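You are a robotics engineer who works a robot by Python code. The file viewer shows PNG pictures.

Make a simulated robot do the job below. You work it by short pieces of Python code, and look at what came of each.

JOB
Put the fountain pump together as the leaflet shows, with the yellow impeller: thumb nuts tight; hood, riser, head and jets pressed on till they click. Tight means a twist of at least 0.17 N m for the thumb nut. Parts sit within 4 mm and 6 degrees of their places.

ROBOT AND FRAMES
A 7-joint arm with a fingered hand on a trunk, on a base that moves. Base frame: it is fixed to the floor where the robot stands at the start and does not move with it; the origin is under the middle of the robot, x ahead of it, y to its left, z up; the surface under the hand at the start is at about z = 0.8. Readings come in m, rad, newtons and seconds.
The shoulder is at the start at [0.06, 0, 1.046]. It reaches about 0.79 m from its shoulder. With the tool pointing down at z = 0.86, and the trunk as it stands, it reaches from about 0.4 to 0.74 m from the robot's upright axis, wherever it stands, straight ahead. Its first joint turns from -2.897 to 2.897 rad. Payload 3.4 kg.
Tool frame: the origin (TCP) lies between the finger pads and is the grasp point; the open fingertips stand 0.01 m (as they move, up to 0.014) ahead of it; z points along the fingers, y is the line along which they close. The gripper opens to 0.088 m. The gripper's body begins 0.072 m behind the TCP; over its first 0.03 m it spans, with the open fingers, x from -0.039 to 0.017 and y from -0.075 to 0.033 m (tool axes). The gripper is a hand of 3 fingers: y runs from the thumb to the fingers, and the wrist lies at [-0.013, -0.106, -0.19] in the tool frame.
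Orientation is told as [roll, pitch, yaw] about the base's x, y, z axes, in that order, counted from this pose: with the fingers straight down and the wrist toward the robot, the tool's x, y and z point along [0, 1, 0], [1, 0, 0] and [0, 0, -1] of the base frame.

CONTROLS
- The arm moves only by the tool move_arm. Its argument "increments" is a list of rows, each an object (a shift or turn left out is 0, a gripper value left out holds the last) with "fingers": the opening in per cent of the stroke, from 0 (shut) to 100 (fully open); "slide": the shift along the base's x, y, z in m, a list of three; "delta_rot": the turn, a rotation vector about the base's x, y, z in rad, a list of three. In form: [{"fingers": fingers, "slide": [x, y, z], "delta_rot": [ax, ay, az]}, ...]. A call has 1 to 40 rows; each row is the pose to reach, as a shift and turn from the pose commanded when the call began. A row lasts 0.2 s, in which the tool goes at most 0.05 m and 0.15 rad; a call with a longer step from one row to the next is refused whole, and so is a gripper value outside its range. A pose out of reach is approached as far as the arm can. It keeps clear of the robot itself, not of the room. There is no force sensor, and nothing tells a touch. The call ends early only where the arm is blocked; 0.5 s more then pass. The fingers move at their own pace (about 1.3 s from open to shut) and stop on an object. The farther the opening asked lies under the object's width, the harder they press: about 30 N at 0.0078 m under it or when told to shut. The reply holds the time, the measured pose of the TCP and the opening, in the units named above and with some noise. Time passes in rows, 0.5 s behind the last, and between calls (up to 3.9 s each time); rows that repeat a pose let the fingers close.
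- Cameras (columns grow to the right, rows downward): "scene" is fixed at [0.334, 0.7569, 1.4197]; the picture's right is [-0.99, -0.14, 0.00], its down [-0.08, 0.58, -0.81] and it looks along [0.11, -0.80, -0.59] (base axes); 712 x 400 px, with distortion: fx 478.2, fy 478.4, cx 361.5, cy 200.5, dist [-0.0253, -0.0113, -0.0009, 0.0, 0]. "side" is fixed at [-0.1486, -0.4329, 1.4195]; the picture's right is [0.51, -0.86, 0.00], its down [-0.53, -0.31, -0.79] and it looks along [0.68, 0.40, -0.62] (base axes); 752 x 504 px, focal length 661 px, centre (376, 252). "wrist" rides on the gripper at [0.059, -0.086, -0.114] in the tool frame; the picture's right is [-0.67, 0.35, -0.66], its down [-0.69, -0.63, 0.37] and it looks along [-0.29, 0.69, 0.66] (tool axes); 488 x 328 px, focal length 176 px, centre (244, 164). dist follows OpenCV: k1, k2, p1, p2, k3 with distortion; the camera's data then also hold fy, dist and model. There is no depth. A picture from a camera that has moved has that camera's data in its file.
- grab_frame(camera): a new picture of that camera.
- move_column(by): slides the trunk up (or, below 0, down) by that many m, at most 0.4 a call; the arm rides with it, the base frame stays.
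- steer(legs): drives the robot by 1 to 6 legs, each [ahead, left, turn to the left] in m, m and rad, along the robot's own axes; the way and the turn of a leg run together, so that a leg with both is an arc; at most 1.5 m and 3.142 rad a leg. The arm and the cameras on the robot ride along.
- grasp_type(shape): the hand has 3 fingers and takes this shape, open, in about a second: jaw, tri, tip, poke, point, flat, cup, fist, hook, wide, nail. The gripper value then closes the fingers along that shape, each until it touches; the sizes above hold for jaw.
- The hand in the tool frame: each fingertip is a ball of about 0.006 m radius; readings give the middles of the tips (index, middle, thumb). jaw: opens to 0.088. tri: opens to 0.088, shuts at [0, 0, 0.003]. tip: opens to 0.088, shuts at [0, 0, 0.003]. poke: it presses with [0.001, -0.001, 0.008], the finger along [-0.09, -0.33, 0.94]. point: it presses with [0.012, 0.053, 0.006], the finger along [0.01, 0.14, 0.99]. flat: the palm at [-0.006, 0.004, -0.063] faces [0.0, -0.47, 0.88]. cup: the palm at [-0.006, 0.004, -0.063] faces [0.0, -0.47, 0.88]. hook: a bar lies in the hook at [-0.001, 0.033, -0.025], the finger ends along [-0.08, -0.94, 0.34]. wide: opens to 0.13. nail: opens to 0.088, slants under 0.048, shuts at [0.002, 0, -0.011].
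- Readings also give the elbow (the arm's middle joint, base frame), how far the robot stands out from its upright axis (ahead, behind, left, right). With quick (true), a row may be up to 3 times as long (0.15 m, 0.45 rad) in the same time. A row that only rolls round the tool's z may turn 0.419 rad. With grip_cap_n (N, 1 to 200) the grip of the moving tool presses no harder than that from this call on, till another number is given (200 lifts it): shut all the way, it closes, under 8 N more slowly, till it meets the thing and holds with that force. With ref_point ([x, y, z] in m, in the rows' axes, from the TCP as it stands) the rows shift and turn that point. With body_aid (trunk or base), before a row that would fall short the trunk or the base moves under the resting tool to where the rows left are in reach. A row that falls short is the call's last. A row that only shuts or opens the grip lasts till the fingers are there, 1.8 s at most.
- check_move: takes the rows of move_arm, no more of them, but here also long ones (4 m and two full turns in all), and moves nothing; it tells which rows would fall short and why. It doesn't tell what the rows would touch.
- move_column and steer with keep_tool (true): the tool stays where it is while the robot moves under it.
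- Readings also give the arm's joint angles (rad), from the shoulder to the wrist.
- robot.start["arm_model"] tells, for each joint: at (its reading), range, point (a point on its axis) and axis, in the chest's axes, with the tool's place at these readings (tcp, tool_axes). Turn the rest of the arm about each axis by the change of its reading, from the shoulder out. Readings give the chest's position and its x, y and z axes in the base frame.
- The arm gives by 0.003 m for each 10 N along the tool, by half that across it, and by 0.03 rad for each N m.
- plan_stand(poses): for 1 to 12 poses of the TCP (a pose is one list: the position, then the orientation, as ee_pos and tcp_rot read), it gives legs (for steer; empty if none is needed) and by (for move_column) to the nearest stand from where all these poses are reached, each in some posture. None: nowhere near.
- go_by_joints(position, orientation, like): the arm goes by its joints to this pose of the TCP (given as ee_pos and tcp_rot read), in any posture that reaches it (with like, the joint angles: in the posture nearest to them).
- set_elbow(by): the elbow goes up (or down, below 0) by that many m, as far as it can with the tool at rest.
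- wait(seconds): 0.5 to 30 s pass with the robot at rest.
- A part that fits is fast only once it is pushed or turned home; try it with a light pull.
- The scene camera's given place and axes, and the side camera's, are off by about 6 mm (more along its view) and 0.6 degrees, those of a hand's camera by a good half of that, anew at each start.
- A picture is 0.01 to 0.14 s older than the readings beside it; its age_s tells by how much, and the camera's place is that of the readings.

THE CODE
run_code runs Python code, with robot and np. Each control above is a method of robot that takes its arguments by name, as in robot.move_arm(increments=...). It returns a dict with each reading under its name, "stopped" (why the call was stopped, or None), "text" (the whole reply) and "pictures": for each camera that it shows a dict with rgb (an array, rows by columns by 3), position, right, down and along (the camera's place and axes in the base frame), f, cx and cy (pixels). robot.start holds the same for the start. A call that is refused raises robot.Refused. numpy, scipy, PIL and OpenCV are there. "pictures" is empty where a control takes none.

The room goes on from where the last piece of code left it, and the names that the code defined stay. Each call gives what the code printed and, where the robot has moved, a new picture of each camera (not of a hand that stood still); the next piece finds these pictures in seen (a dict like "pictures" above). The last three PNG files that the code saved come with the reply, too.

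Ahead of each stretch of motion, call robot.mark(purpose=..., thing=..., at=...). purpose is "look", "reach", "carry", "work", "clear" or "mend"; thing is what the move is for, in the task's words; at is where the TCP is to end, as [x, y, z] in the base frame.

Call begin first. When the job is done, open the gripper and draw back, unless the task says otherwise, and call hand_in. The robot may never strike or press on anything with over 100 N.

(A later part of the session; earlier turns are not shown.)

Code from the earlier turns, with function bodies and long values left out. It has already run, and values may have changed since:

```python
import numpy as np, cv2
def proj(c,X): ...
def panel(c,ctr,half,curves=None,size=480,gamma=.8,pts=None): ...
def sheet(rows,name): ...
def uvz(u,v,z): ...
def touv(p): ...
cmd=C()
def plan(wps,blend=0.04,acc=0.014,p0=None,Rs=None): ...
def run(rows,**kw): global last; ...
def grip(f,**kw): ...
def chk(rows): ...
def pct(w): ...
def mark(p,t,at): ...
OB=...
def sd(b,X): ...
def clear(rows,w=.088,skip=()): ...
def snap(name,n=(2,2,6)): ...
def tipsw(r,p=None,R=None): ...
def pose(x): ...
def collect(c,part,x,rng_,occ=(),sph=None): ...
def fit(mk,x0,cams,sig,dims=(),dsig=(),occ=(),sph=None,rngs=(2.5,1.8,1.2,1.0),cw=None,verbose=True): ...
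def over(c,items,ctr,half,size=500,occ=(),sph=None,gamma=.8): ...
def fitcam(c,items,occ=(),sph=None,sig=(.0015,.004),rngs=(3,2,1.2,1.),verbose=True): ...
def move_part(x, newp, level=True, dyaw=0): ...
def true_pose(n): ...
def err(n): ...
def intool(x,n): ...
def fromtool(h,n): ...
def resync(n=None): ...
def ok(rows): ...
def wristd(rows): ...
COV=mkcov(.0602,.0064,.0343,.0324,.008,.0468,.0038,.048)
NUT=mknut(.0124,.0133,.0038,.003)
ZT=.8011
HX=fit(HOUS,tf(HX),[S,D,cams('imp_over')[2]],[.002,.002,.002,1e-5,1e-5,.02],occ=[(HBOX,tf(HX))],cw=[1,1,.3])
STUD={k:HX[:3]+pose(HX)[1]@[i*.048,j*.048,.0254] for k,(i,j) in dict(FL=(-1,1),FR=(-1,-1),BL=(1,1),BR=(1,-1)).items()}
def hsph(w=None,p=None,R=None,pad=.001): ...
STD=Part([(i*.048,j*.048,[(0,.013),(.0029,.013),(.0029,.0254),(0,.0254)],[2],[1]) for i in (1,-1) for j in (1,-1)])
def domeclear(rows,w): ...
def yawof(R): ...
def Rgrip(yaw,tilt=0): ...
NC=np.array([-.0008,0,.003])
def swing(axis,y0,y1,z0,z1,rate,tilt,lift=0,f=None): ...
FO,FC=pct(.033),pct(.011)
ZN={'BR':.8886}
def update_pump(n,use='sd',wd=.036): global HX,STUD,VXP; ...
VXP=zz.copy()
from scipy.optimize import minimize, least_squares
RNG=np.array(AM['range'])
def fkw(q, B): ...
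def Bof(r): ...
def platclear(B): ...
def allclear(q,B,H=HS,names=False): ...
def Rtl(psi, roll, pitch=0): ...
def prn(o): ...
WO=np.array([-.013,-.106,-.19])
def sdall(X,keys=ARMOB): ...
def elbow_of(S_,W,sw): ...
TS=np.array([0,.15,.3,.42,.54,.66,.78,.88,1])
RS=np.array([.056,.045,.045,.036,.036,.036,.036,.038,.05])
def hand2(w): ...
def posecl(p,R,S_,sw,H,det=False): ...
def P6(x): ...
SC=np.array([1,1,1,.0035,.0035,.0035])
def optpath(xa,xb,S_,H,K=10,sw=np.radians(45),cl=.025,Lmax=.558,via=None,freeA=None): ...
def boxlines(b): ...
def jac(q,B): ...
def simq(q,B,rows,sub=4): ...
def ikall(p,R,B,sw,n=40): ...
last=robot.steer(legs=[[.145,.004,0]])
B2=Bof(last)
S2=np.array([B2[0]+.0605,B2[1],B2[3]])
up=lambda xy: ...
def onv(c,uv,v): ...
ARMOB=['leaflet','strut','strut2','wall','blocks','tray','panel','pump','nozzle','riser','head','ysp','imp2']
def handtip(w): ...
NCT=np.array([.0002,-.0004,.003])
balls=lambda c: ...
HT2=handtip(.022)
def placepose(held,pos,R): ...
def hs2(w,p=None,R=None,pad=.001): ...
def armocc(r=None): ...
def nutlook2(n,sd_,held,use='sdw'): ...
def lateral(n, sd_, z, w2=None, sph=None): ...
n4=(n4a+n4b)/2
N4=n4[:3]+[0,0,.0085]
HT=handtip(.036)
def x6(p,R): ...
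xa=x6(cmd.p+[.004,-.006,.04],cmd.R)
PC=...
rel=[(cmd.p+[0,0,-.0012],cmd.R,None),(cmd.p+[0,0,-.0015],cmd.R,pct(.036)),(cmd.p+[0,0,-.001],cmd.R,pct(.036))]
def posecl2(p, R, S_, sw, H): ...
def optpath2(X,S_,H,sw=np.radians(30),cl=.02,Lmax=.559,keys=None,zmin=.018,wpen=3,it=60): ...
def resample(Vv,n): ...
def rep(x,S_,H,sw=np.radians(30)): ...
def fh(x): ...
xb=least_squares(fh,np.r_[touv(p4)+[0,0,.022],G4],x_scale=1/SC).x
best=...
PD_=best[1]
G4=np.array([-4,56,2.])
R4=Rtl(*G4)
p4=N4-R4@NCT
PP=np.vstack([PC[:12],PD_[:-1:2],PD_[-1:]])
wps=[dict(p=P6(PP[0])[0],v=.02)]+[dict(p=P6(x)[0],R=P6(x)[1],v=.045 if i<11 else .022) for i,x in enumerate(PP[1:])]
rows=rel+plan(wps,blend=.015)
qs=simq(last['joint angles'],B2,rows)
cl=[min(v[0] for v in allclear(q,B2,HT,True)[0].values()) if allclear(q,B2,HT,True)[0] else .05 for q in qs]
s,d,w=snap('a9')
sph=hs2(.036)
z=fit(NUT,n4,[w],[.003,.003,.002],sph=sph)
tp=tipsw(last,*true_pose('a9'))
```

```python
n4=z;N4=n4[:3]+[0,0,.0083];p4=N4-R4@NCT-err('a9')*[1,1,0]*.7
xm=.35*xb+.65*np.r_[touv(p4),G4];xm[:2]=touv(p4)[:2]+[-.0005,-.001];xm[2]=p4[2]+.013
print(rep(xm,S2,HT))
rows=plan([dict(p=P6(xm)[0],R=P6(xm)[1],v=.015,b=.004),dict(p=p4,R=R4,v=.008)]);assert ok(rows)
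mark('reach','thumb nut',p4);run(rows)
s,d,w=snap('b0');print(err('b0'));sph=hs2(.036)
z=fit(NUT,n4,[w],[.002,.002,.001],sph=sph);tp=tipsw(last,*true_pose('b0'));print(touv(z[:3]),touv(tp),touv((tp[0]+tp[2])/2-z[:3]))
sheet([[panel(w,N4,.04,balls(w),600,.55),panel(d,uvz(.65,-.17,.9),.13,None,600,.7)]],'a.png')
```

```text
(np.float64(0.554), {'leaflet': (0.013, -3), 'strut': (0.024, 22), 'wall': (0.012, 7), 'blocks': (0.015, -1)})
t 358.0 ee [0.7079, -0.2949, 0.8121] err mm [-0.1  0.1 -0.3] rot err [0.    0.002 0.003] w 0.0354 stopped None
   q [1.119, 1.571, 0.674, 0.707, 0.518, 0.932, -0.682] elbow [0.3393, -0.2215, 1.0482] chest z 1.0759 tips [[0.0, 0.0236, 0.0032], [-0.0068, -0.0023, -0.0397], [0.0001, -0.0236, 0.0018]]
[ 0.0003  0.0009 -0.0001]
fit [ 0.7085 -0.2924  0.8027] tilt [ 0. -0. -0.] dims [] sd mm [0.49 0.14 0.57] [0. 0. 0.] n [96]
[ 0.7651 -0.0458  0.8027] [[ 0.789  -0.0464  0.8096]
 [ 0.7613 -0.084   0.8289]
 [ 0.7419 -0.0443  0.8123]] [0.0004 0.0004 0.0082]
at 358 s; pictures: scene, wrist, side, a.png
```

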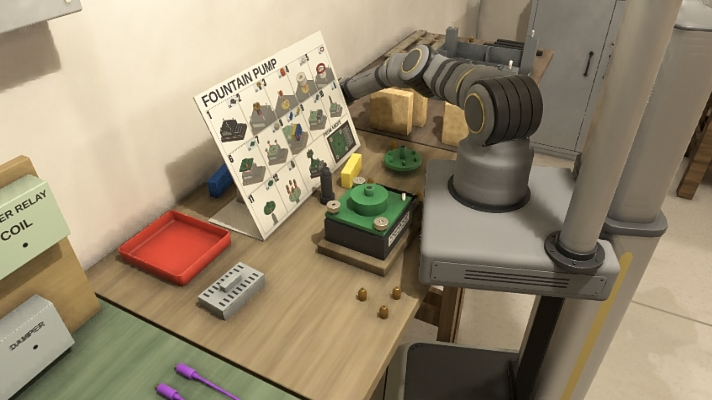

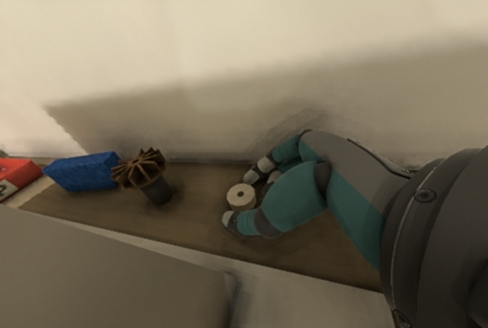

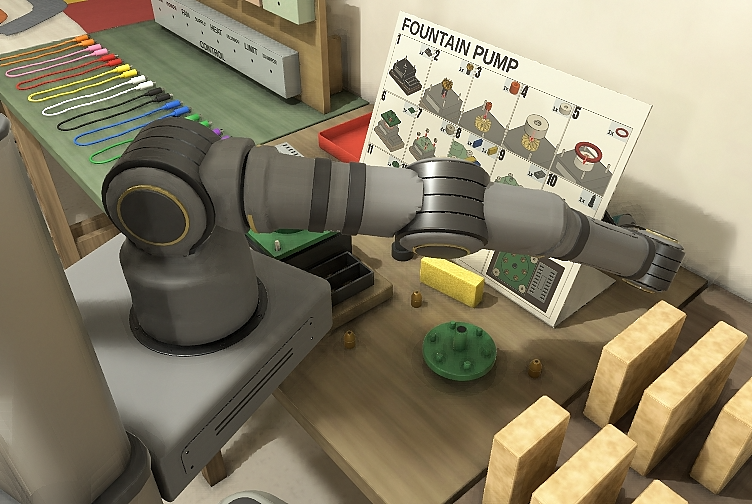

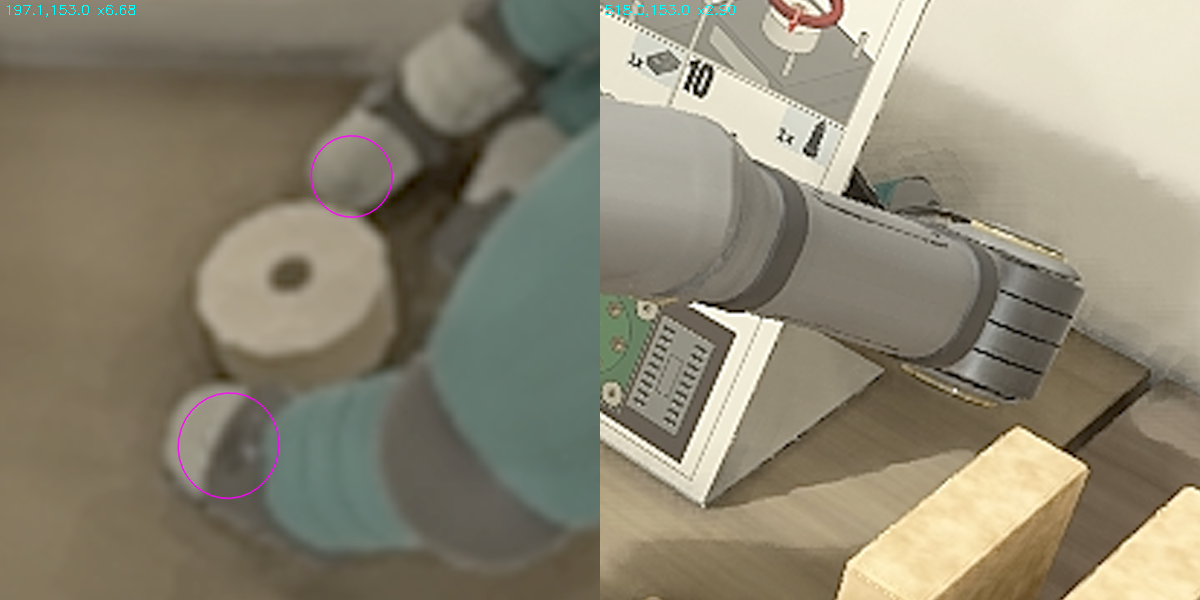

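```python
run([(cmd.p,cmd.R,pct(.031))],grip_cap_n=8);grip(12.5,grip_cap_n=8)
s,d,w=snap('b1');sph=hs2(.022)
z=fit(NUT,n4,[w],[.002,.002,.001,.05,.05],sph=sph);held4=intool(z,'b1');print(held4[0],touv(z[:3]))
sheet([[over(w,[(NUT,z)],N4,.03,500,gamma=.55,sph=sph),panel(w,N4,.03,None,500,.55)]],'a.png')
xe=np.array([.555,-.13,.975,19,50,3.])
PE=optpath2(resample(np.vstack([PD_[:4:-1],[[.6,-.18,.95,12,36,6]],[xe]]),26),S2,HT2,keys=['leaflet','strut','strut2','wall','blocks'])
wps=[dict(p=P6(xm)[0],R=P6(xm)[1],v=.008,b=.004)]+[dict(p=P6(x)[0],R=P6(x)[1],v=.018 if i<8 else .03) for i,x in enumerate(np.vstack([PE[:-1:2],PE[-1:]]))]
rows=plan(wps,blend=.012);qs=simq(last['joint angles'],B2,rows);print(len(rows),wristd(rows),np.minimum(qs-RNG[:,0],RNG[:,1]-qs).min(0).round(2))
def cls(qs,B,H): return np.array([min([v[0] for v in allclear(q,B,H,True)[0].values()]+[.05]) for q in qs]).round(3)
print(cls(qs,B2,HT2),ok(rows))
print([allclear(qs[-1],B2-[t,0,0,0],HT2,True) for t in (0,.05,.1,.145)])
```

```text
t 359.1 ee [0.7077, -0.2952, 0.8119] err mm [-0.3 -0.2 -0.5] rot err [0.    0.002 0.003] w 0.0314 stopped None
   q [1.119, 1.571, 0.674, 0.705, 0.518, 0.932, -0.682] elbow [0.3393, -0.2215, 1.0482] chest z 1.0759 tips [[0.0004, 0.0211, 0.0028], [-0.0071, -0.0037, -0.0395], [-0.0002, -0.0226, 0.0017]]
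t 360.4 ee [0.7077, -0.2952, 0.8118] err mm [-0.3 -0.2 -0.6] rot err [0.    0.002 0.003] w 0.0209 stopped None
   q [1.119, 1.573, 0.674, 0.705, 0.518, 0.932, -0.682] elbow [0.3393, -0.2215, 1.0482] chest z 1.0759 tips [[0.0006, 0.0155, 0.004], [-0.0074, -0.0031, -0.0448], [-0.0003, -0.016, 0.0014]]
fit [ 0.7085 -0.2922  0.8027] tilt [ 0.3 -0.4  0. ] dims [] sd mm [0.78 0.28 0.71] [1.2 1.4 0. ] n [72]
[-0.0065 -0.0002  0.007 ] [ 0.765  -0.0456  0.8027]
28 (np.float64(0.493), np.float64(0.557)) [1.24 0.5  1.89 0.69 2.26 0.58 2.1 ]
[0.012 0.012 0.013 0.013 0.013 0.013 0.013 0.013 0.013 0.013 0.011 0.015 0.017 0.018 0.017 0.021 0.026 0.022 0.02  0.022 0.022 0.019 0.022 0.019 0.02  0.024 0.033 0.037] True
[({'leaflet': (np.float64(0.037), 26)}, np.float64(0.1653)), ({}, np.float64(0.1653)), ({}, np.float64(0.1653)), ({}, np.float64(0.1653))]
at 360 s; pictures: scene, wrist, side, a.png
```

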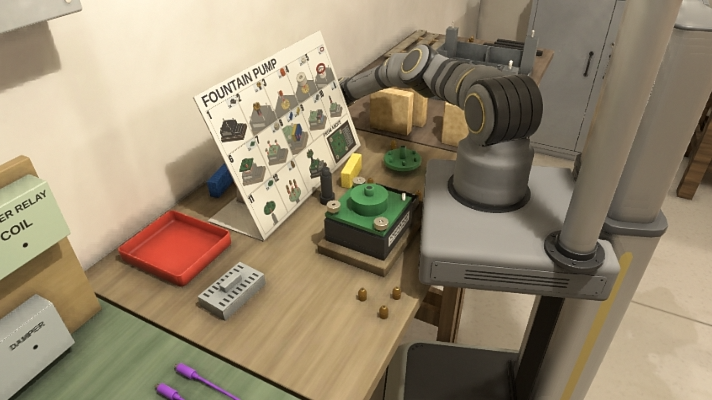

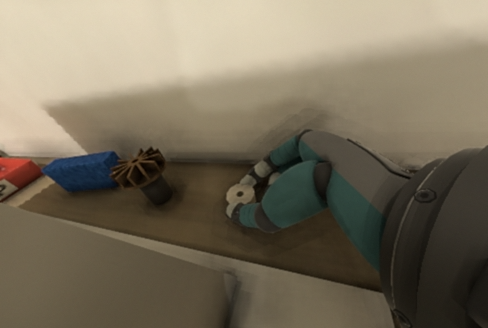

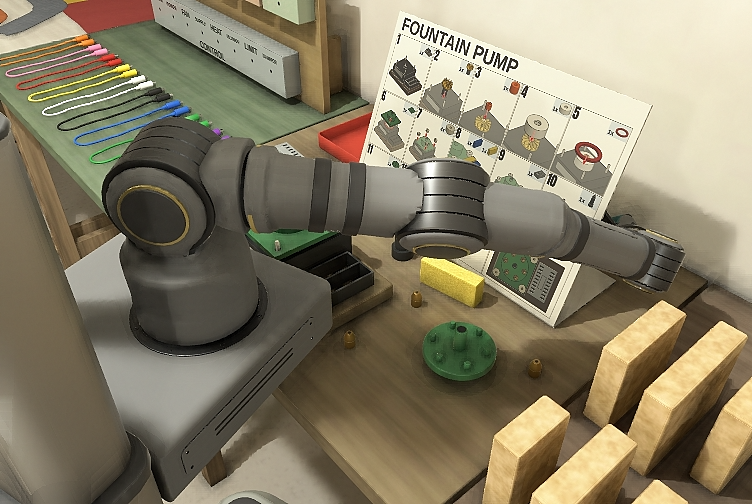

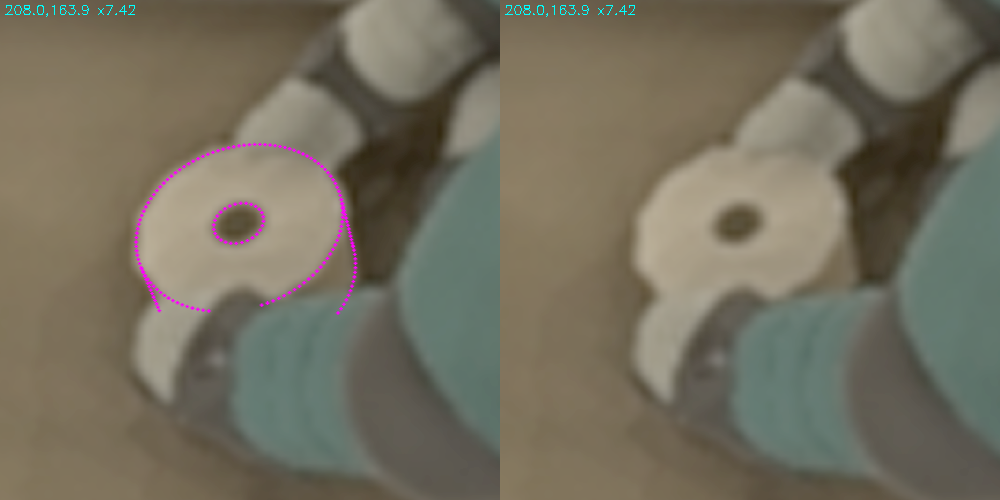

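```python
mark('carry','thumb nut',STUD['FR']+[0,0,.012]);r=run(rows)
assert not r['stopped'] and .018<r['gripper_width']<.024
last=robot.steer(legs=[[-.15,0,0]]);print(last['stopped'],last['robot x, y, heading'],last['ee_pos'],last['gripper_width'])
s,d,w=snap('b2');resync('b2');B1=Bof(last);S1=np.array([B1[0]+.0605,B1[1],B1[3]]);sph=hs2(.022)
z=fit(NUT,fromtool(held4,'b2'),[w,s,d],[.002,.002,.002,.1,.1],sph=sph);h_=intool(z,'b2');print(h_[0],np.degrees(np.arccos(h_[1][:,2]@held4[1][:,2])))
update_pump('b2',wd=.02)
sheet([[over(c,[(NUT,z)],z[:3],.03,450,sph=sph) for c in (s,d,w)]],'a.png')
```

```text
t 366.4 ee [0.4814, -0.304, 0.9746] err mm [-1.  -0.4 -0.4] rot err [-0.003 -0.002  0.   ] w 0.0206 stopped None
   q [1.639, 0.93, 0.682, 1.323, 0.396, 1.415, -0.894] elbow [0.2119, -0.2234, 1.2085] chest z 1.0754 tips [[0.0002, 0.0139, 0.0036], [-0.0076, -0.0022, -0.0494], [-0.0009, -0.0156, 0.002]]
None [-0.0049, -0.0004, 0.003] [0.3338, -0.3043, 0.9745] 0.0206
fit [ 0.3327 -0.3042  0.9636] tilt [-2.1 -3.7 23.1] dims [] sd mm [0.63 0.47 0.52] [1.6 2.3 0. ] n [49, 30, 5]
[-0.0075  0.0003  0.0072] 5.431172928032818
pump moved [ 0. -0.] 0.03 total [-1.  -1.9] 0.61
at 368 s; pictures: scene, wrist, side, a.png
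```

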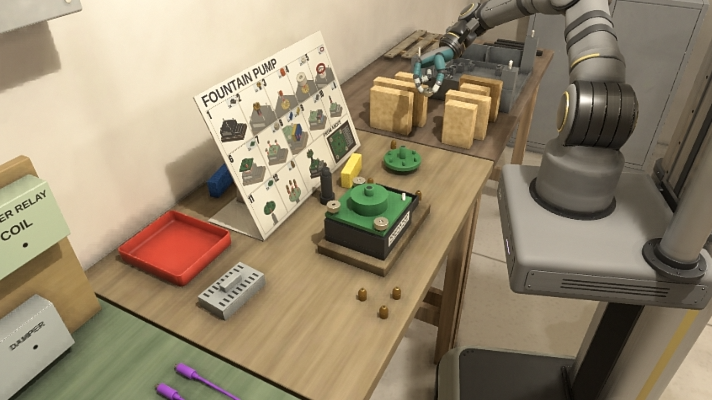

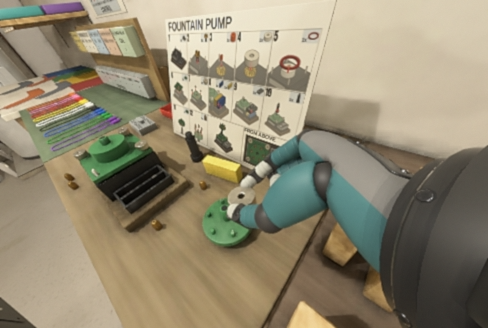

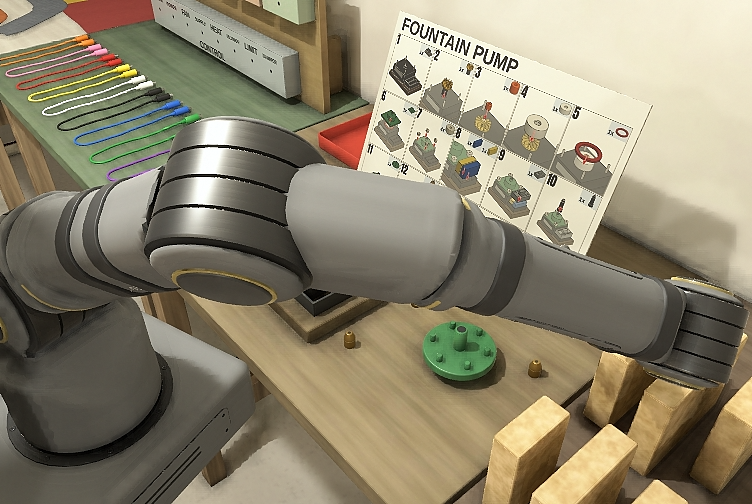

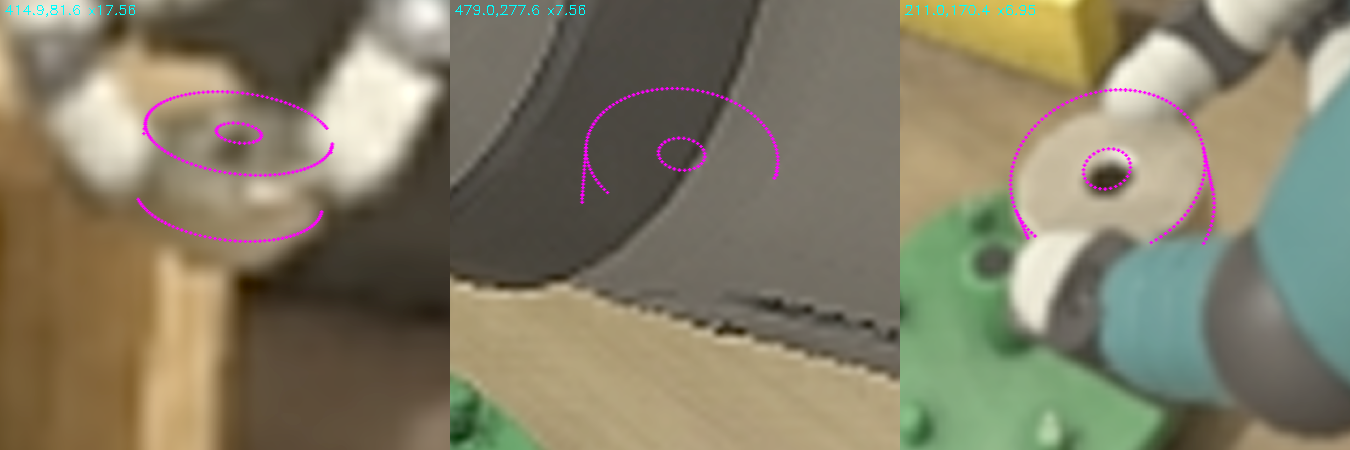

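```python
x0=fromtool(held4,'b2');res_=[]
for dz in (-.002,-.004):
    for tx in (-.2,0,.2):
        for ty in (-.2,0,.2):
            z=fit(NUT,x0+[0,0,dz,tx,ty,0],[w,s],[.002,.002,.002,.12,.12],sph=sph,verbose=False,rngs=(3,2,1.2,1))
            sc=sum((lambda o:(o['w']*np.exp(-(((proj(c,pose(z)[0]+o['Pl']@pose(z)[1].T)-o['uv'])*o['n']).sum(1)/.4)**2)).sum())(collect(c,NUT,z,1.2,(),sph)) for c in (w,s))
            res_.append((sc,z))
res_.sort(key=lambda t:-t[0])
for sc,z in res_[:6]: print(round(sc,1),z[:3].round(4),np.degrees(z[3:5]).round(1),intool(z,'b2')[0])
z=res_[0][1];print('was',x0[:3],np.degrees(x0[3:5]))
sheet([[over(c,[(NUT,z)],z[:3],.03,500,sph=sph) for c in (s,w)],[panel(c,z[:3],.03,None,500) for c in (s,w)]],'a.png')
```

```text
66.3 [ 0.3319 -0.3048  0.9606] [-6.9  2.7] [-0.0103 -0.0004  0.0087]
65.9 [ 0.3317 -0.3049  0.9608] [-7.   2.8] [-0.0102 -0.0005  0.0085]
65.8 [ 0.3317 -0.3048  0.9607] [-6.6  3. ] [-0.0102 -0.0005  0.0086]
65.8 [ 0.3316 -0.3048  0.9606] [-6.7  4. ] [-0.0102 -0.0007  0.0087]
65.6 [ 0.3319 -0.3047  0.9605] [-6.4  2.8] [-0.0103 -0.0004  0.0088]
65.4 [ 0.3319 -0.305   0.9607] [-7.3  2.4] [-0.0103 -0.0004  0.0085]
was [ 0.3323 -0.3037  0.9645] [-5.5329  0.5402]
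at 368 s; pictures: a.png
```

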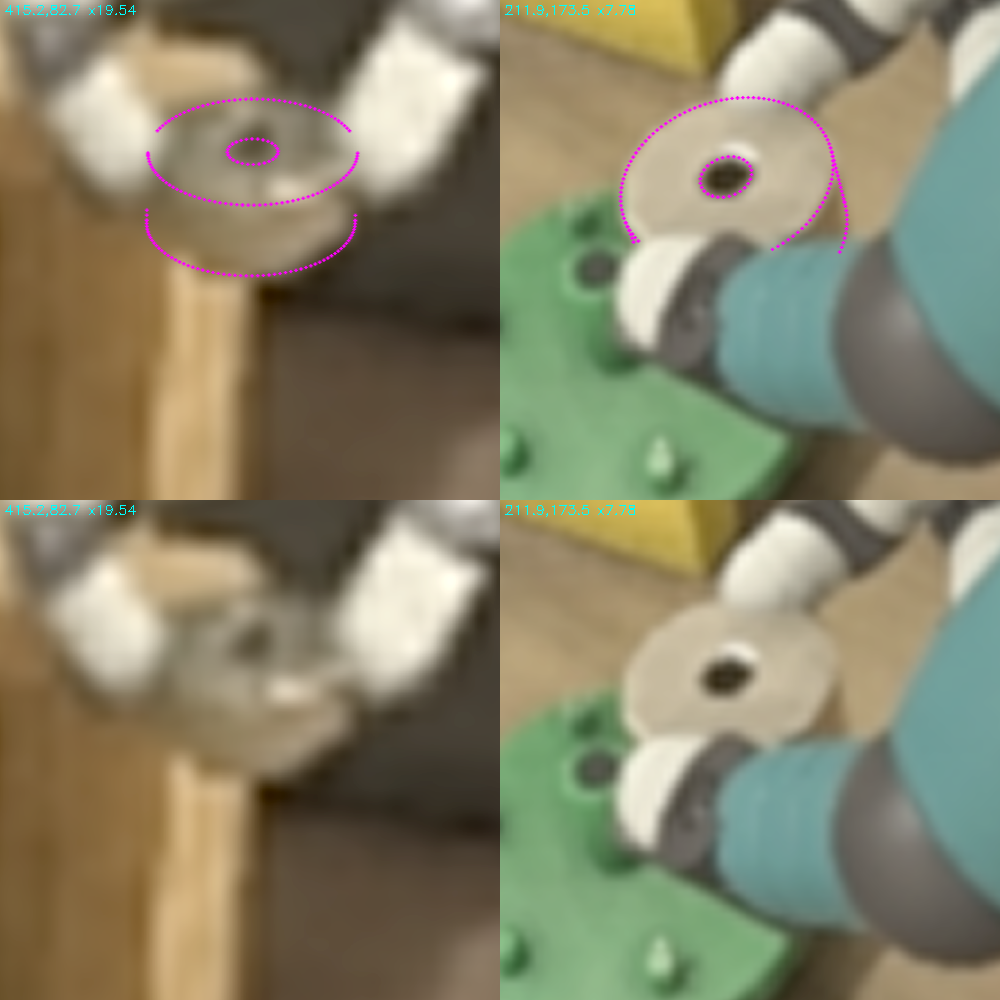

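```python
zz=z.copy();zz[2]-=.001;NT=np.array([.297,-.163,ZT])
pe,Re=move_part(zz,NT+[0,0,-.001],dyaw=np.radians(-25))
rows=plan([dict(p=pe+[0,0,.035],R=Re,v=.047,b=.025),dict(p=pe,v=.02)],acc=.022)
qs=simq(last['joint angles'],B1,rows);print(len(rows),wristd(rows),cls(qs,B1,HT2),qs[-1].round(2),allclear(qs[-1],B1,HT2,True))
assert ok(rows) and cls(qs,B1,HT2).min()>.01
mark('mend','thumb nut',pe);run(rows+[(pe,Re,None)])
grip(pct(.04))
s,d,w=snap('b3');z=fit(NUT,np.r_[NT,0,0,0],[w,s],[.003,.003,.001,.05,.05],sph=hs2(.04),rngs=(3,2,1.2,1))
sheet([[over(c,[(NUT,z)],z[:3],.04,450,sph=hs2(.04)) for c in (s,d,w)]],'a.png')
```

```text
8 (np.float64(0.321), np.float64(0.479)) [0.05  0.05  0.029 0.025 0.017 0.015 0.016 0.016] [ 2.06  1.12  0.67  2.17  0.71  0.63 -1.48] ({'head': (np.float64(0.016), 26)}, np.float64(0.0053))
t 370.1 ee [0.299, -0.1648, 0.8137] err mm [ 2.4 -0.  -0.7] rot err [-0.003 -0.003  0.006] w 0.018 stopped None
   q [2.044, 1.108, 0.667, 2.168, 0.728, 0.635, -1.487] elbow [-0.0316, -0.2247, 1.168] chest z 1.0765 tips [[0.0017, 0.0151, 0.0028], [-0.0076, -0.0022, -0.0494], [-0.0007, -0.0151, 0.0018]]
t 371.7 ee [0.2991, -0.1649, 0.814] err mm [ 2.5 -0.1 -0.4] rot err [-0.002 -0.001  0.006] w 0.0375 stopped None
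   q [2.044, 1.107, 0.668, 2.168, 0.73, 0.635, -1.487] elbow [-0.0316, -0.2247, 1.168] chest z 1.0765 tips [[-0.0003, 0.0261, 0.0043], [-0.0068, -0.003, -0.0399], [0.0, -0.0257, 0.0028]]
fit [ 0.2996 -0.1629  0.8009] tilt [-0.4 -1.2  0. ] dims [] sd mm [0.37 0.23 0.3 ] [1.1 0.9 0. ] n [88, 39]
at 372 s; pictures: scene, wrist, side, a.png
```

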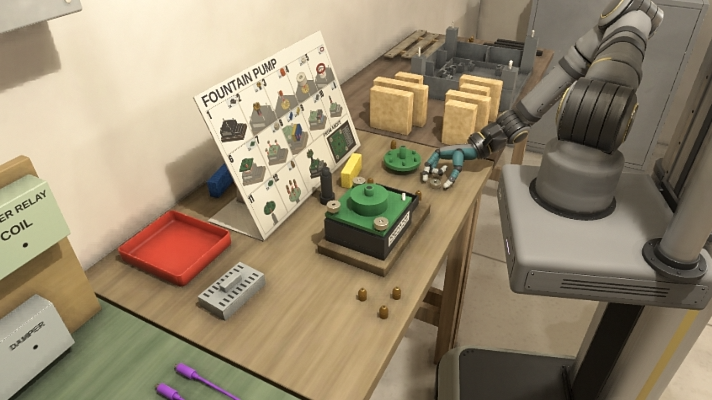

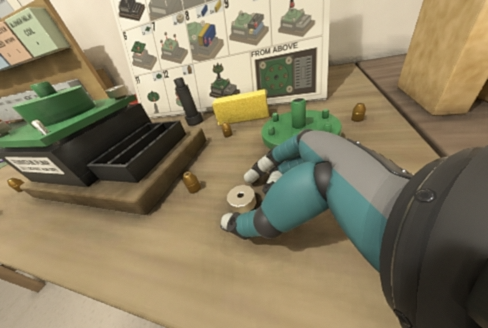

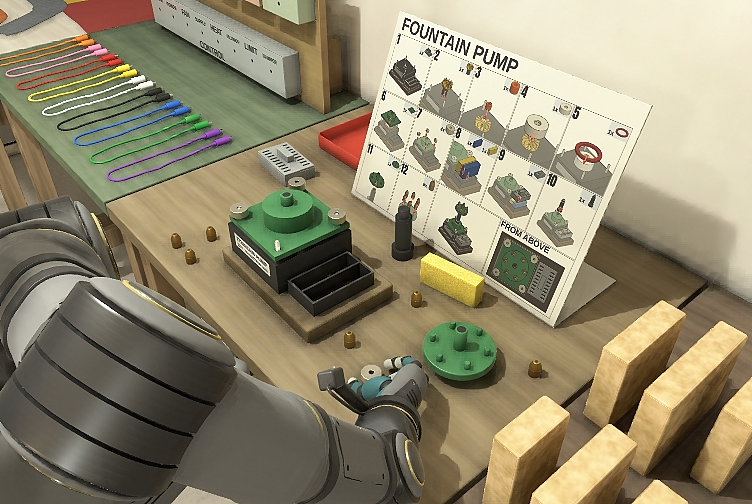

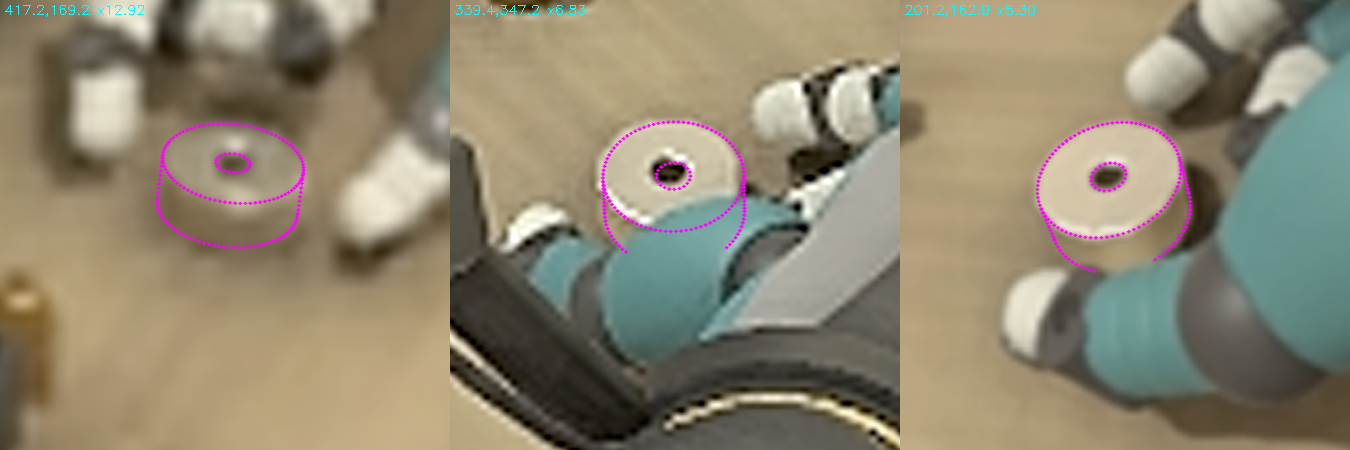

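```python
N4t=fit(NUT,z*[1,1,0,0,0,0]+[0,0,ZT,0,0,0],[w,s,d],[.003,.003,1e-5],sph=hs2(.04));N4t[2]=ZT
Rg=Rgrip(65,5);pg=N4t[:3]+[0,0,.008]-Rg@NC
r1=plan([dict(p=cmd.p+[-.004,-.006,.03],v=.02),dict(p=pg+[0,0,.04],R=Rg)]);print(len(r1),wristd(r1),ok(r1))
sd_=STUD['FR']
for y0 in (200,220,235,250):
    rr=r1[1::3]+[r1[-1],(pg+[0,0,.12],Rgrip(90,5),None)]+[(np.r_[sd_[:2],.93 if y<y0 else .90]-Rgrip(y,5)@NC,Rgrip(y,5),None) for y in np.linspace(120,y0,5)]+swing(sd_,y0,72,.9,.9,.23,5)
    print(y0,wristd(rr),chk(rr)[:260])
for y in (60,66,72,78,330,336,342): print(y,domeclear(swing(sd_,y,y,.8973,.8973,.23,5)[:1],.022),domeclear(swing(sd_,y,y,.9,.9,.23,5)[:1],.033))
for y in (170,190,204,220,240): print(y,domeclear(swing(sd_,y,y,.8973,.8973,.23,5)[:1],.022),domeclear(swing(sd_,y,y,.908,.908,.23,5)[:1],.033))
```

```text
fit [ 0.2992 -0.1627  0.8011] tilt [ 0. -0.  0.] dims [] sd mm [0.12 0.1  0.01] [0. 0. 0.] n [89, 39, 61]
18 (np.float64(0.325), np.float64(0.354)) True
200 (np.float64(0.298), np.float64(0.396)) every row is in reach
fingertips at the last pose, as now bent (base frame): [[0.369, 0.043, 0.897], [0.368, 0.017, 0.944], [0.353, -0.006, 0.903]]
220 (np.float64(0.298), np.float64(0.396)) every row is in reach
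fingertips at the last pose, as now bent (base frame): [[0.369, 0.043, 0.897], [0.368, 0.017, 0.944], [0.353, -0.006, 0.903]]
235 (np.float64(0.298), np.float64(0.396)) every row is in reach
fingertips at the last pose, as now bent (base frame): [[0.369, 0.043, 0.897], [0.368, 0.017, 0.944], [0.353, -0.006, 0.903]]
250 (np.float64(0.298), np.float64(0.395)) would fall short: row 13, 14 (row 13: joint 6, 7 at its end (1 is at the shoulder); short by 0.008 m and 0.227 rad; another posture of the arm reaches the last pose; with body_aid the robot looks for a place from which the rows are in reach)
fingertips at the 
60 [-4.] [-4.]
66 [-2.] [-2.]
72 [-0.] [1.]
78 [3.] [4.]
330 [7.] [8.]
336 [3.] [4.]
342 [0.] [1.]
170 [10.] [10.]
190 [5.] [5.]
204 [4.] [4.]
220 [5.] [5.]
240 [9.] [9.]
at 372 s; pictures: scene, wrist, side
```

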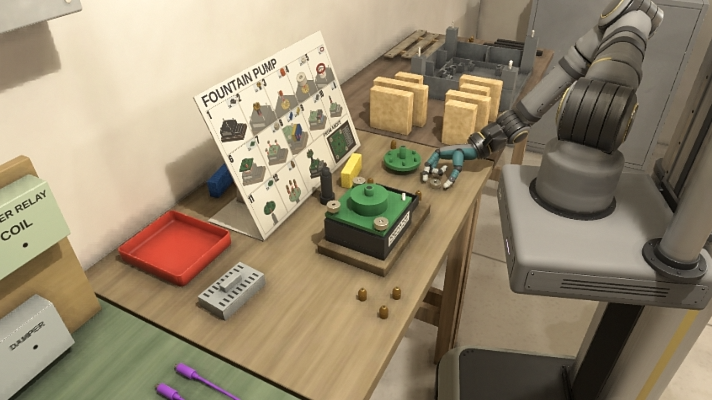

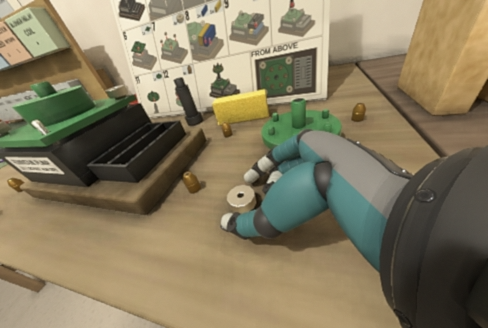

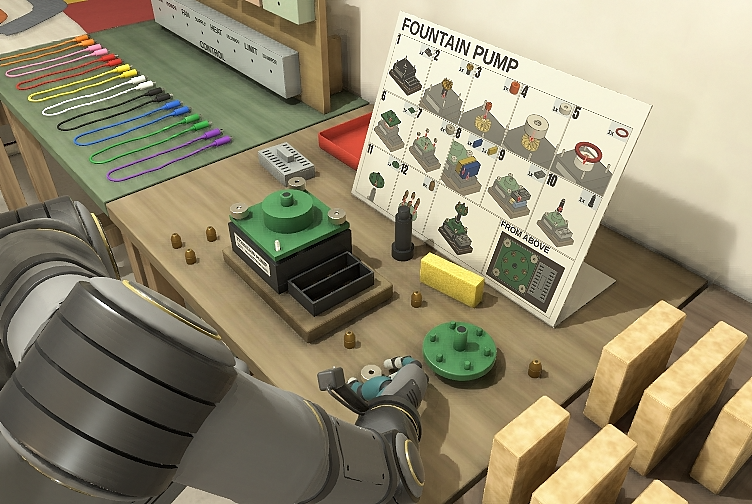

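```python
mark('mend','thumb nut',pg);run(r1)
last=robot.grasp_type(shape='jaw')
s,d,w=snap('b4');sph=hsph(.088);e=err('b4');print(e)
z=fit(NUT,N4t,[w],[.003,.003,1e-5],sph=sph);z2=fit(NUT,N4t,[w,s,d],[.003,.003,1e-5],sph=np.vstack([sph]))
pg=(z[:3]+z2[:3])/2+[0,0,.008]-Rg@NC-e*.7
rows=[(cmd.p+[0,0,-.003],cmd.R,pct(.04)),(cmd.p+[0,0,-.008],cmd.R,pct(.04))]+plan([dict(p=pg,v=.008,f=pct(.04))],p0=cmd.p+[0,0,-.008]);assert ok(rows)
run(rows)
s,d,w=snap('b5');z=fit(NUT,N4t,[w],[.002,.002,.0005],sph=hsph(.04));print(err('b5'),intool(z,'b5')[0])
```

```text
t 375.6 ee [0.2991, -0.1621, 0.8533] err mm [0.5 0.  1.2] rot err [ 0.001 -0.001 -0.005] w 0.0379 stopped None
   q [1.705, 0.654, 0.915, 2.166, 0.009, 0.778, -1.981] elbow [0.0602, -0.1727, 1.2682] chest z 1.0765 tips [[-0.0003, 0.0261, 0.0043], [-0.0068, -0.003, -0.0399], [0.0, -0.0257, 0.0028]]
[0.0021 0.0003 0.0009]
fit [ 0.3012 -0.1615  0.8011] tilt [ 0. -0.  0.] dims [] sd mm [0.16 0.12 0.01] [0. 0. 0.] n [76]
fit [ 0.3009 -0.1614  0.8011] tilt [ 0. -0. -0.] dims [] sd mm [0.15 0.11 0.01] [0. 0. 0.] n [76, 30, 79]
t 378.4 ee [0.2994, -0.1612, 0.8127] err mm [ 0.4 -0.1  1.3] rot err [-0.001  0.    -0.004] w 0.04 stopped None
   q [1.623, 0.771, 0.812, 2.143, -0.059, 0.682, -1.981] elbow [0.0703, -0.1957, 1.2473] chest z 1.0765 tips [[0.0045, 0.0263, 0.0022], [-0.0091, 0.0261, 0.0033], [-0.0004, -0.0259, 0.0011]]
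fit [ 0.2996 -0.1613  0.8014] tilt [ 0. -0.  0.] dims [] sd mm [0.34 0.21 0.44] [0. 0. 0.] n [74]
[0.0014 0.0004 0.001 ] [0.0004 0.0002 0.011 ]
at 378 s; pictures: scene, wrist, side
```

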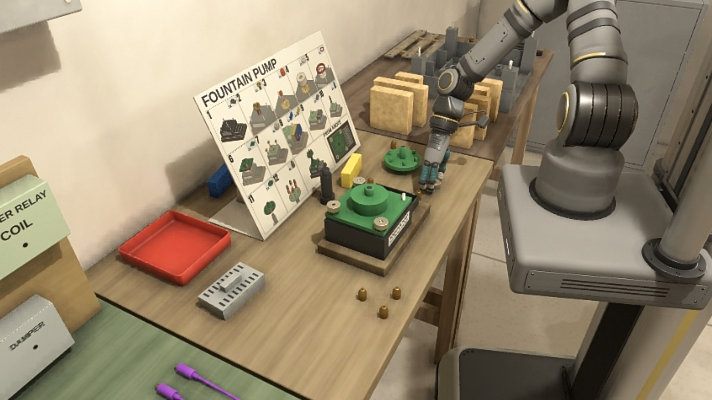

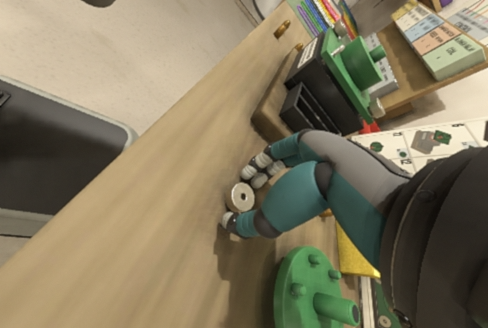

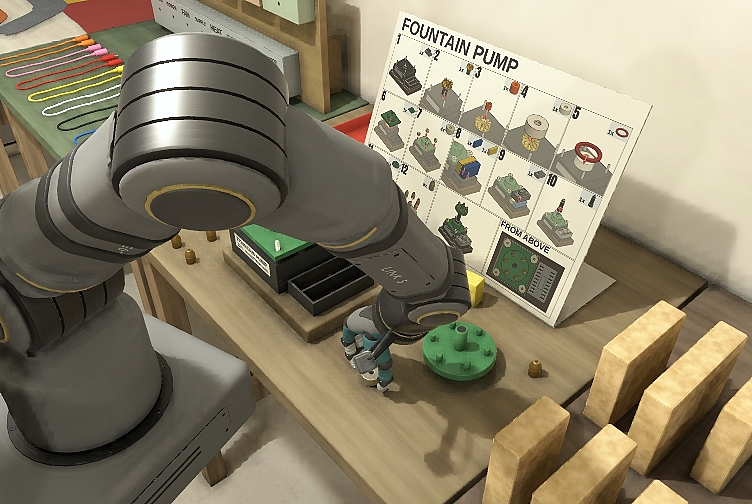

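```python
grip(FC,grip_cap_n=10)
s,d,w=snap('b6',(1,1,4));z=fit(NUT,z,[w],[.002,.002,.0003,.03,.03],sph=hsph(.022));held4=intool(z,'b6');print(held4[0])
Rh=Rgrip(215,5);ph=placepose(held4,sd_+[0,0,.005],Rh)
rows=plan([dict(p=cmd.p+[0,.005,.06],R=Rgrip(85,5),v=.035),dict(p=[.335,-.06,.945],R=Rgrip(145,5)),dict(p=ph+[0,0,.025],R=Rh,b=.015),dict(p=ph,v=.012)])
print(len(rows),wristd(rows),domeclear(rows,.022).min(),clear(rows,.022));assert ok(rows)
mark('carry','thumb nut',ph);run(rows)
def nutlook3(n,sd_,held,use='sdw'):
    s,d,w=snap(n);print('err',(err(n)*1e3).round(1));sph=hsph(.022);x0=fromtool(held,n);on=[(NUT,np.r_[STUD[k][:2],ZN[k],0,0,0]) for k in ZN]
    w2=fitcam(w,[(COV,VXP),(STD,HX)],[(NUT,x0)]+on,sph,sig=(.0012,.003))
    sp2=np.vstack([sph,armocc()[:-4]])
    cs=[c for c,k in zip((s,d,w2),'sdw') if k in use]
    z=fit(NUT,x0,cs,[.002,.002,.0015,.04,.04],sph=sp2,occ=[(COV,VXP)]);print('nut-stud mm',((z[:3]-sd_)*1e3).round(1),'pred',((x0[:3]-sd_)*1e3).round(1),'in tool',intool(z,n)[0])
    sheet([[over(c,[(NUT,z),(STD,HX),(COV,VXP)],sd_,.03,480,sph=sp2) for c in (s,d,w2)]],'a.png');return z,sp2
z,sp2=nutlook3('b7',sd_,held4);off=lateral('b7',sd_,z,sph=sp2)
```

```text
t 379.6 ee [0.2992, -0.161, 0.8126] err mm [0.2 0.1 1.2] rot err [-0.001  0.    -0.005] w 0.0216 stopped None
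   q [1.623, 0.771, 0.812, 2.145, -0.058, 0.682, -1.981] elbow [0.0703, -0.1957, 1.2473] chest z 1.0765 tips [[0.0047, 0.0146, 0.0024], [-0.0093, 0.0152, 0.0023], [0.0007, -0.0151, 0.0021]]
fit [ 0.301  -0.1598  0.8015] tilt [-0.9 -0.7  0. ] dims [] sd mm [0.38 0.34 0.29] [1.3 1.1 0. ] n [58]
[-0.0005  0.002   0.0107]
25 (np.float64(0.338), np.float64(0.385)) 9.0 {'pump': (np.float64(0.018), 24), 'head': (np.float64(0.039), 0), 'nozzle': (np.float64(0.0), 24)}
t 385.6 ee [0.3634, 0.0184, 0.9193] err mm [0.6 0.6 3.1] rot err [-0.001  0.002 -0.002] w 0.02 stopped None
   q [0.791, 0.826, 1.234, 1.944, -0.778, 1.625, -2.93] elbow [0.2218, -0.1157, 1.2441] chest z 1.076 tips [[0.0047, 0.0146, 0.0024], [-0.01, 0.0135, 0.0037], [0.0007, -0.0151, 0.0021]]
err [1.3 2.2 2. ]
cam [-0.6  0.1  1.6  0.6 -2.6  4.4] n 361 med px 0.3
fit [0.3633 0.0208 0.9058] tilt [  0.5  -2.  150. ] dims [] sd mm [0.35 0.26 0.27] [1.3 1.  0. ] n [37, 3, 55]
nut-stud mm [1.6 3.1 5.4] pred [1.3 2.2 7. ] in tool [-0.001   0.0014  0.0124]
s [-1.   -0.04  0.  ] stud 0.29 nut -1.34
d [ 0.66 -0.75  0.  ] stud 0.61 nut -1.22
w [ 0.04  1.   -0.  ] stud -0.07 nut 3.22
offset mm [1.16 3.31]
at 386 s; pictures: scene, wrist, side, a.png
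```

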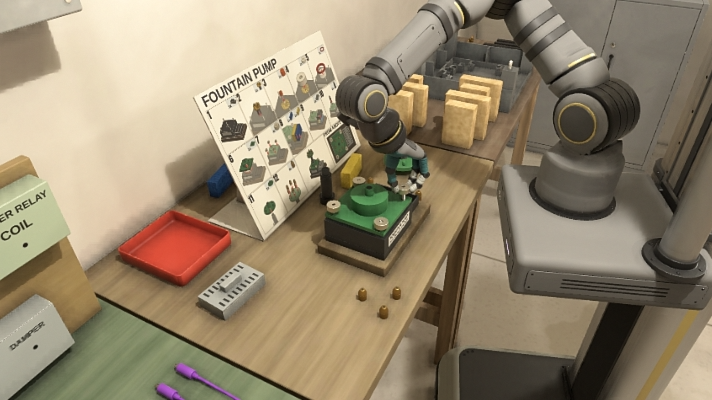

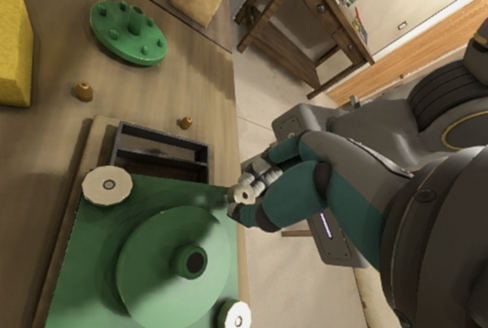

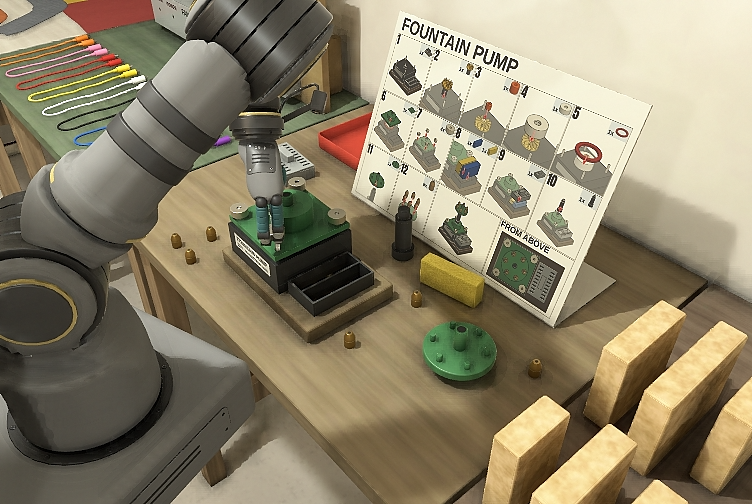

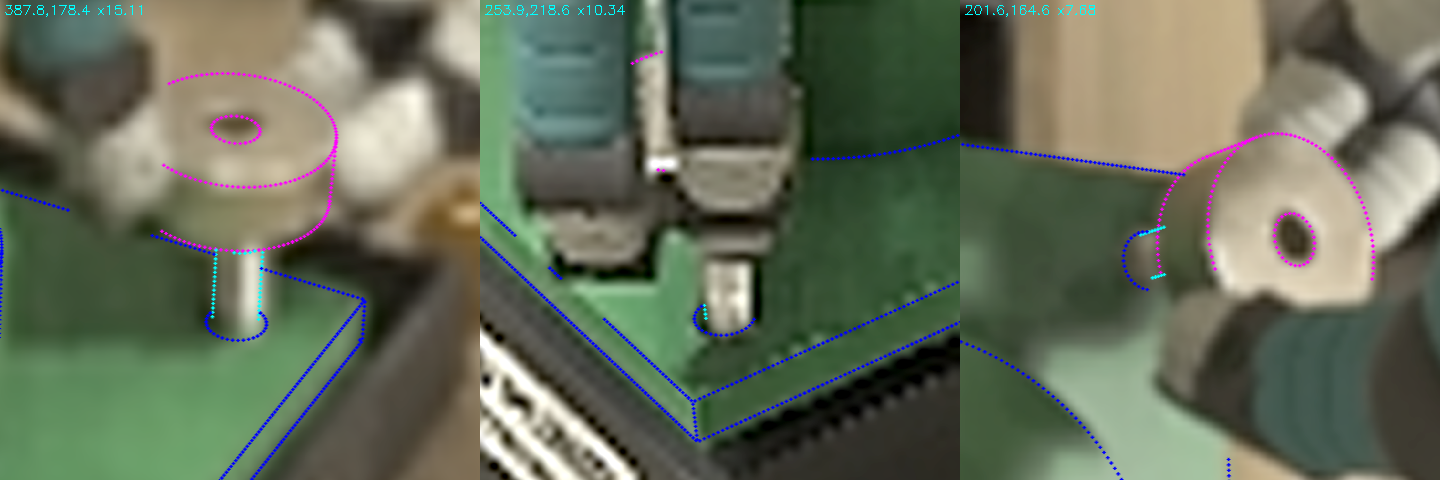

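```python
zz=z.copy();zz[3:5]*=.5
pn,Rn=move_part(zz,np.r_[z[:2]-[.0015,.0031],.9030]);held4=intool(z,'b7')
run(plan([dict(p=pn,R=Rn,v=.003)]))
z,sp2=nutlook3('b8',sd_,held4);o2=z[:2]-sd_[:2]
if np.linalg.norm(o2)<.0022:
    pe=cmd.p+np.r_[-o2,.8925-z[2]];rows=plan([dict(p=cmd.p+np.r_[-o2,-.001],v=.002,b=.0005),dict(p=pe,v=.003)]);held4=intool(z,'b8')
    run(rows);z,sp2=nutlook3('b9',sd_,held4)
```

```text
t 386.4 ee [0.3617, 0.0163, 0.9153] err mm [0.2 1.5 1.8] rot err [ 0.001 -0.001 -0.002] w 0.02 stopped None
   q [0.798, 0.85, 1.237, 1.943, -0.796, 1.641, -2.929] elbow [0.2254, -0.1196, 1.2412] chest z 1.0763 tips [[0.0047, 0.0146, 0.0024], [-0.01, 0.0135, 0.0037], [0.0007, -0.0151, 0.0021]]
err [1.1 2.  1.5]
cam [-0.1  0.5  0.5 -1.5 -3.4  0.5] n 326 med px 0.27
fit [0.3618 0.0174 0.9035] tilt [  0.8  -1.5 150.1] dims [] sd mm [0.37 0.25 0.29] [1.3 1.  0. ] n [37, 3, 57]
nut-stud mm [ 0.  -0.2  3.1] pred [-0.2 -0.2  2.1] in tool [-0.0009  0.0011  0.0114]
t 387.6 ee [0.3623, 0.0151, 0.9038] err mm [0.8 0.1 1.3] rot err [ 0.001 -0.001 -0.002] w 0.02 stopped None
   q [0.784, 0.869, 1.213, 1.946, -0.813, 1.621, -2.92] elbow [0.2284, -0.1222, 1.2361] chest z 1.0763 tips [[0.0047, 0.0146, 0.0024], [-0.01, 0.0135, 0.0037], [-0.001, -0.015, 0.0012]]
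err [0.8 1.9 2.2]
cam [-1.4  0.6  1.  -2.  -3.2 -0.7] n 322 med px 0.24
fit [0.362  0.0184 0.8932] tilt [  0.6  -1.2 150.2] dims [] sd mm [0.39 0.29 0.29] [1.3 1.1 0. ] n [37, 3, 58]
nut-stud mm [ 0.3  0.8 -7.2] pred [-0.3 -0.  -7.2] in tool [-0.0013  0.0002  0.0115]
at 388 s; pictures: scene, wrist, side, a.png
```

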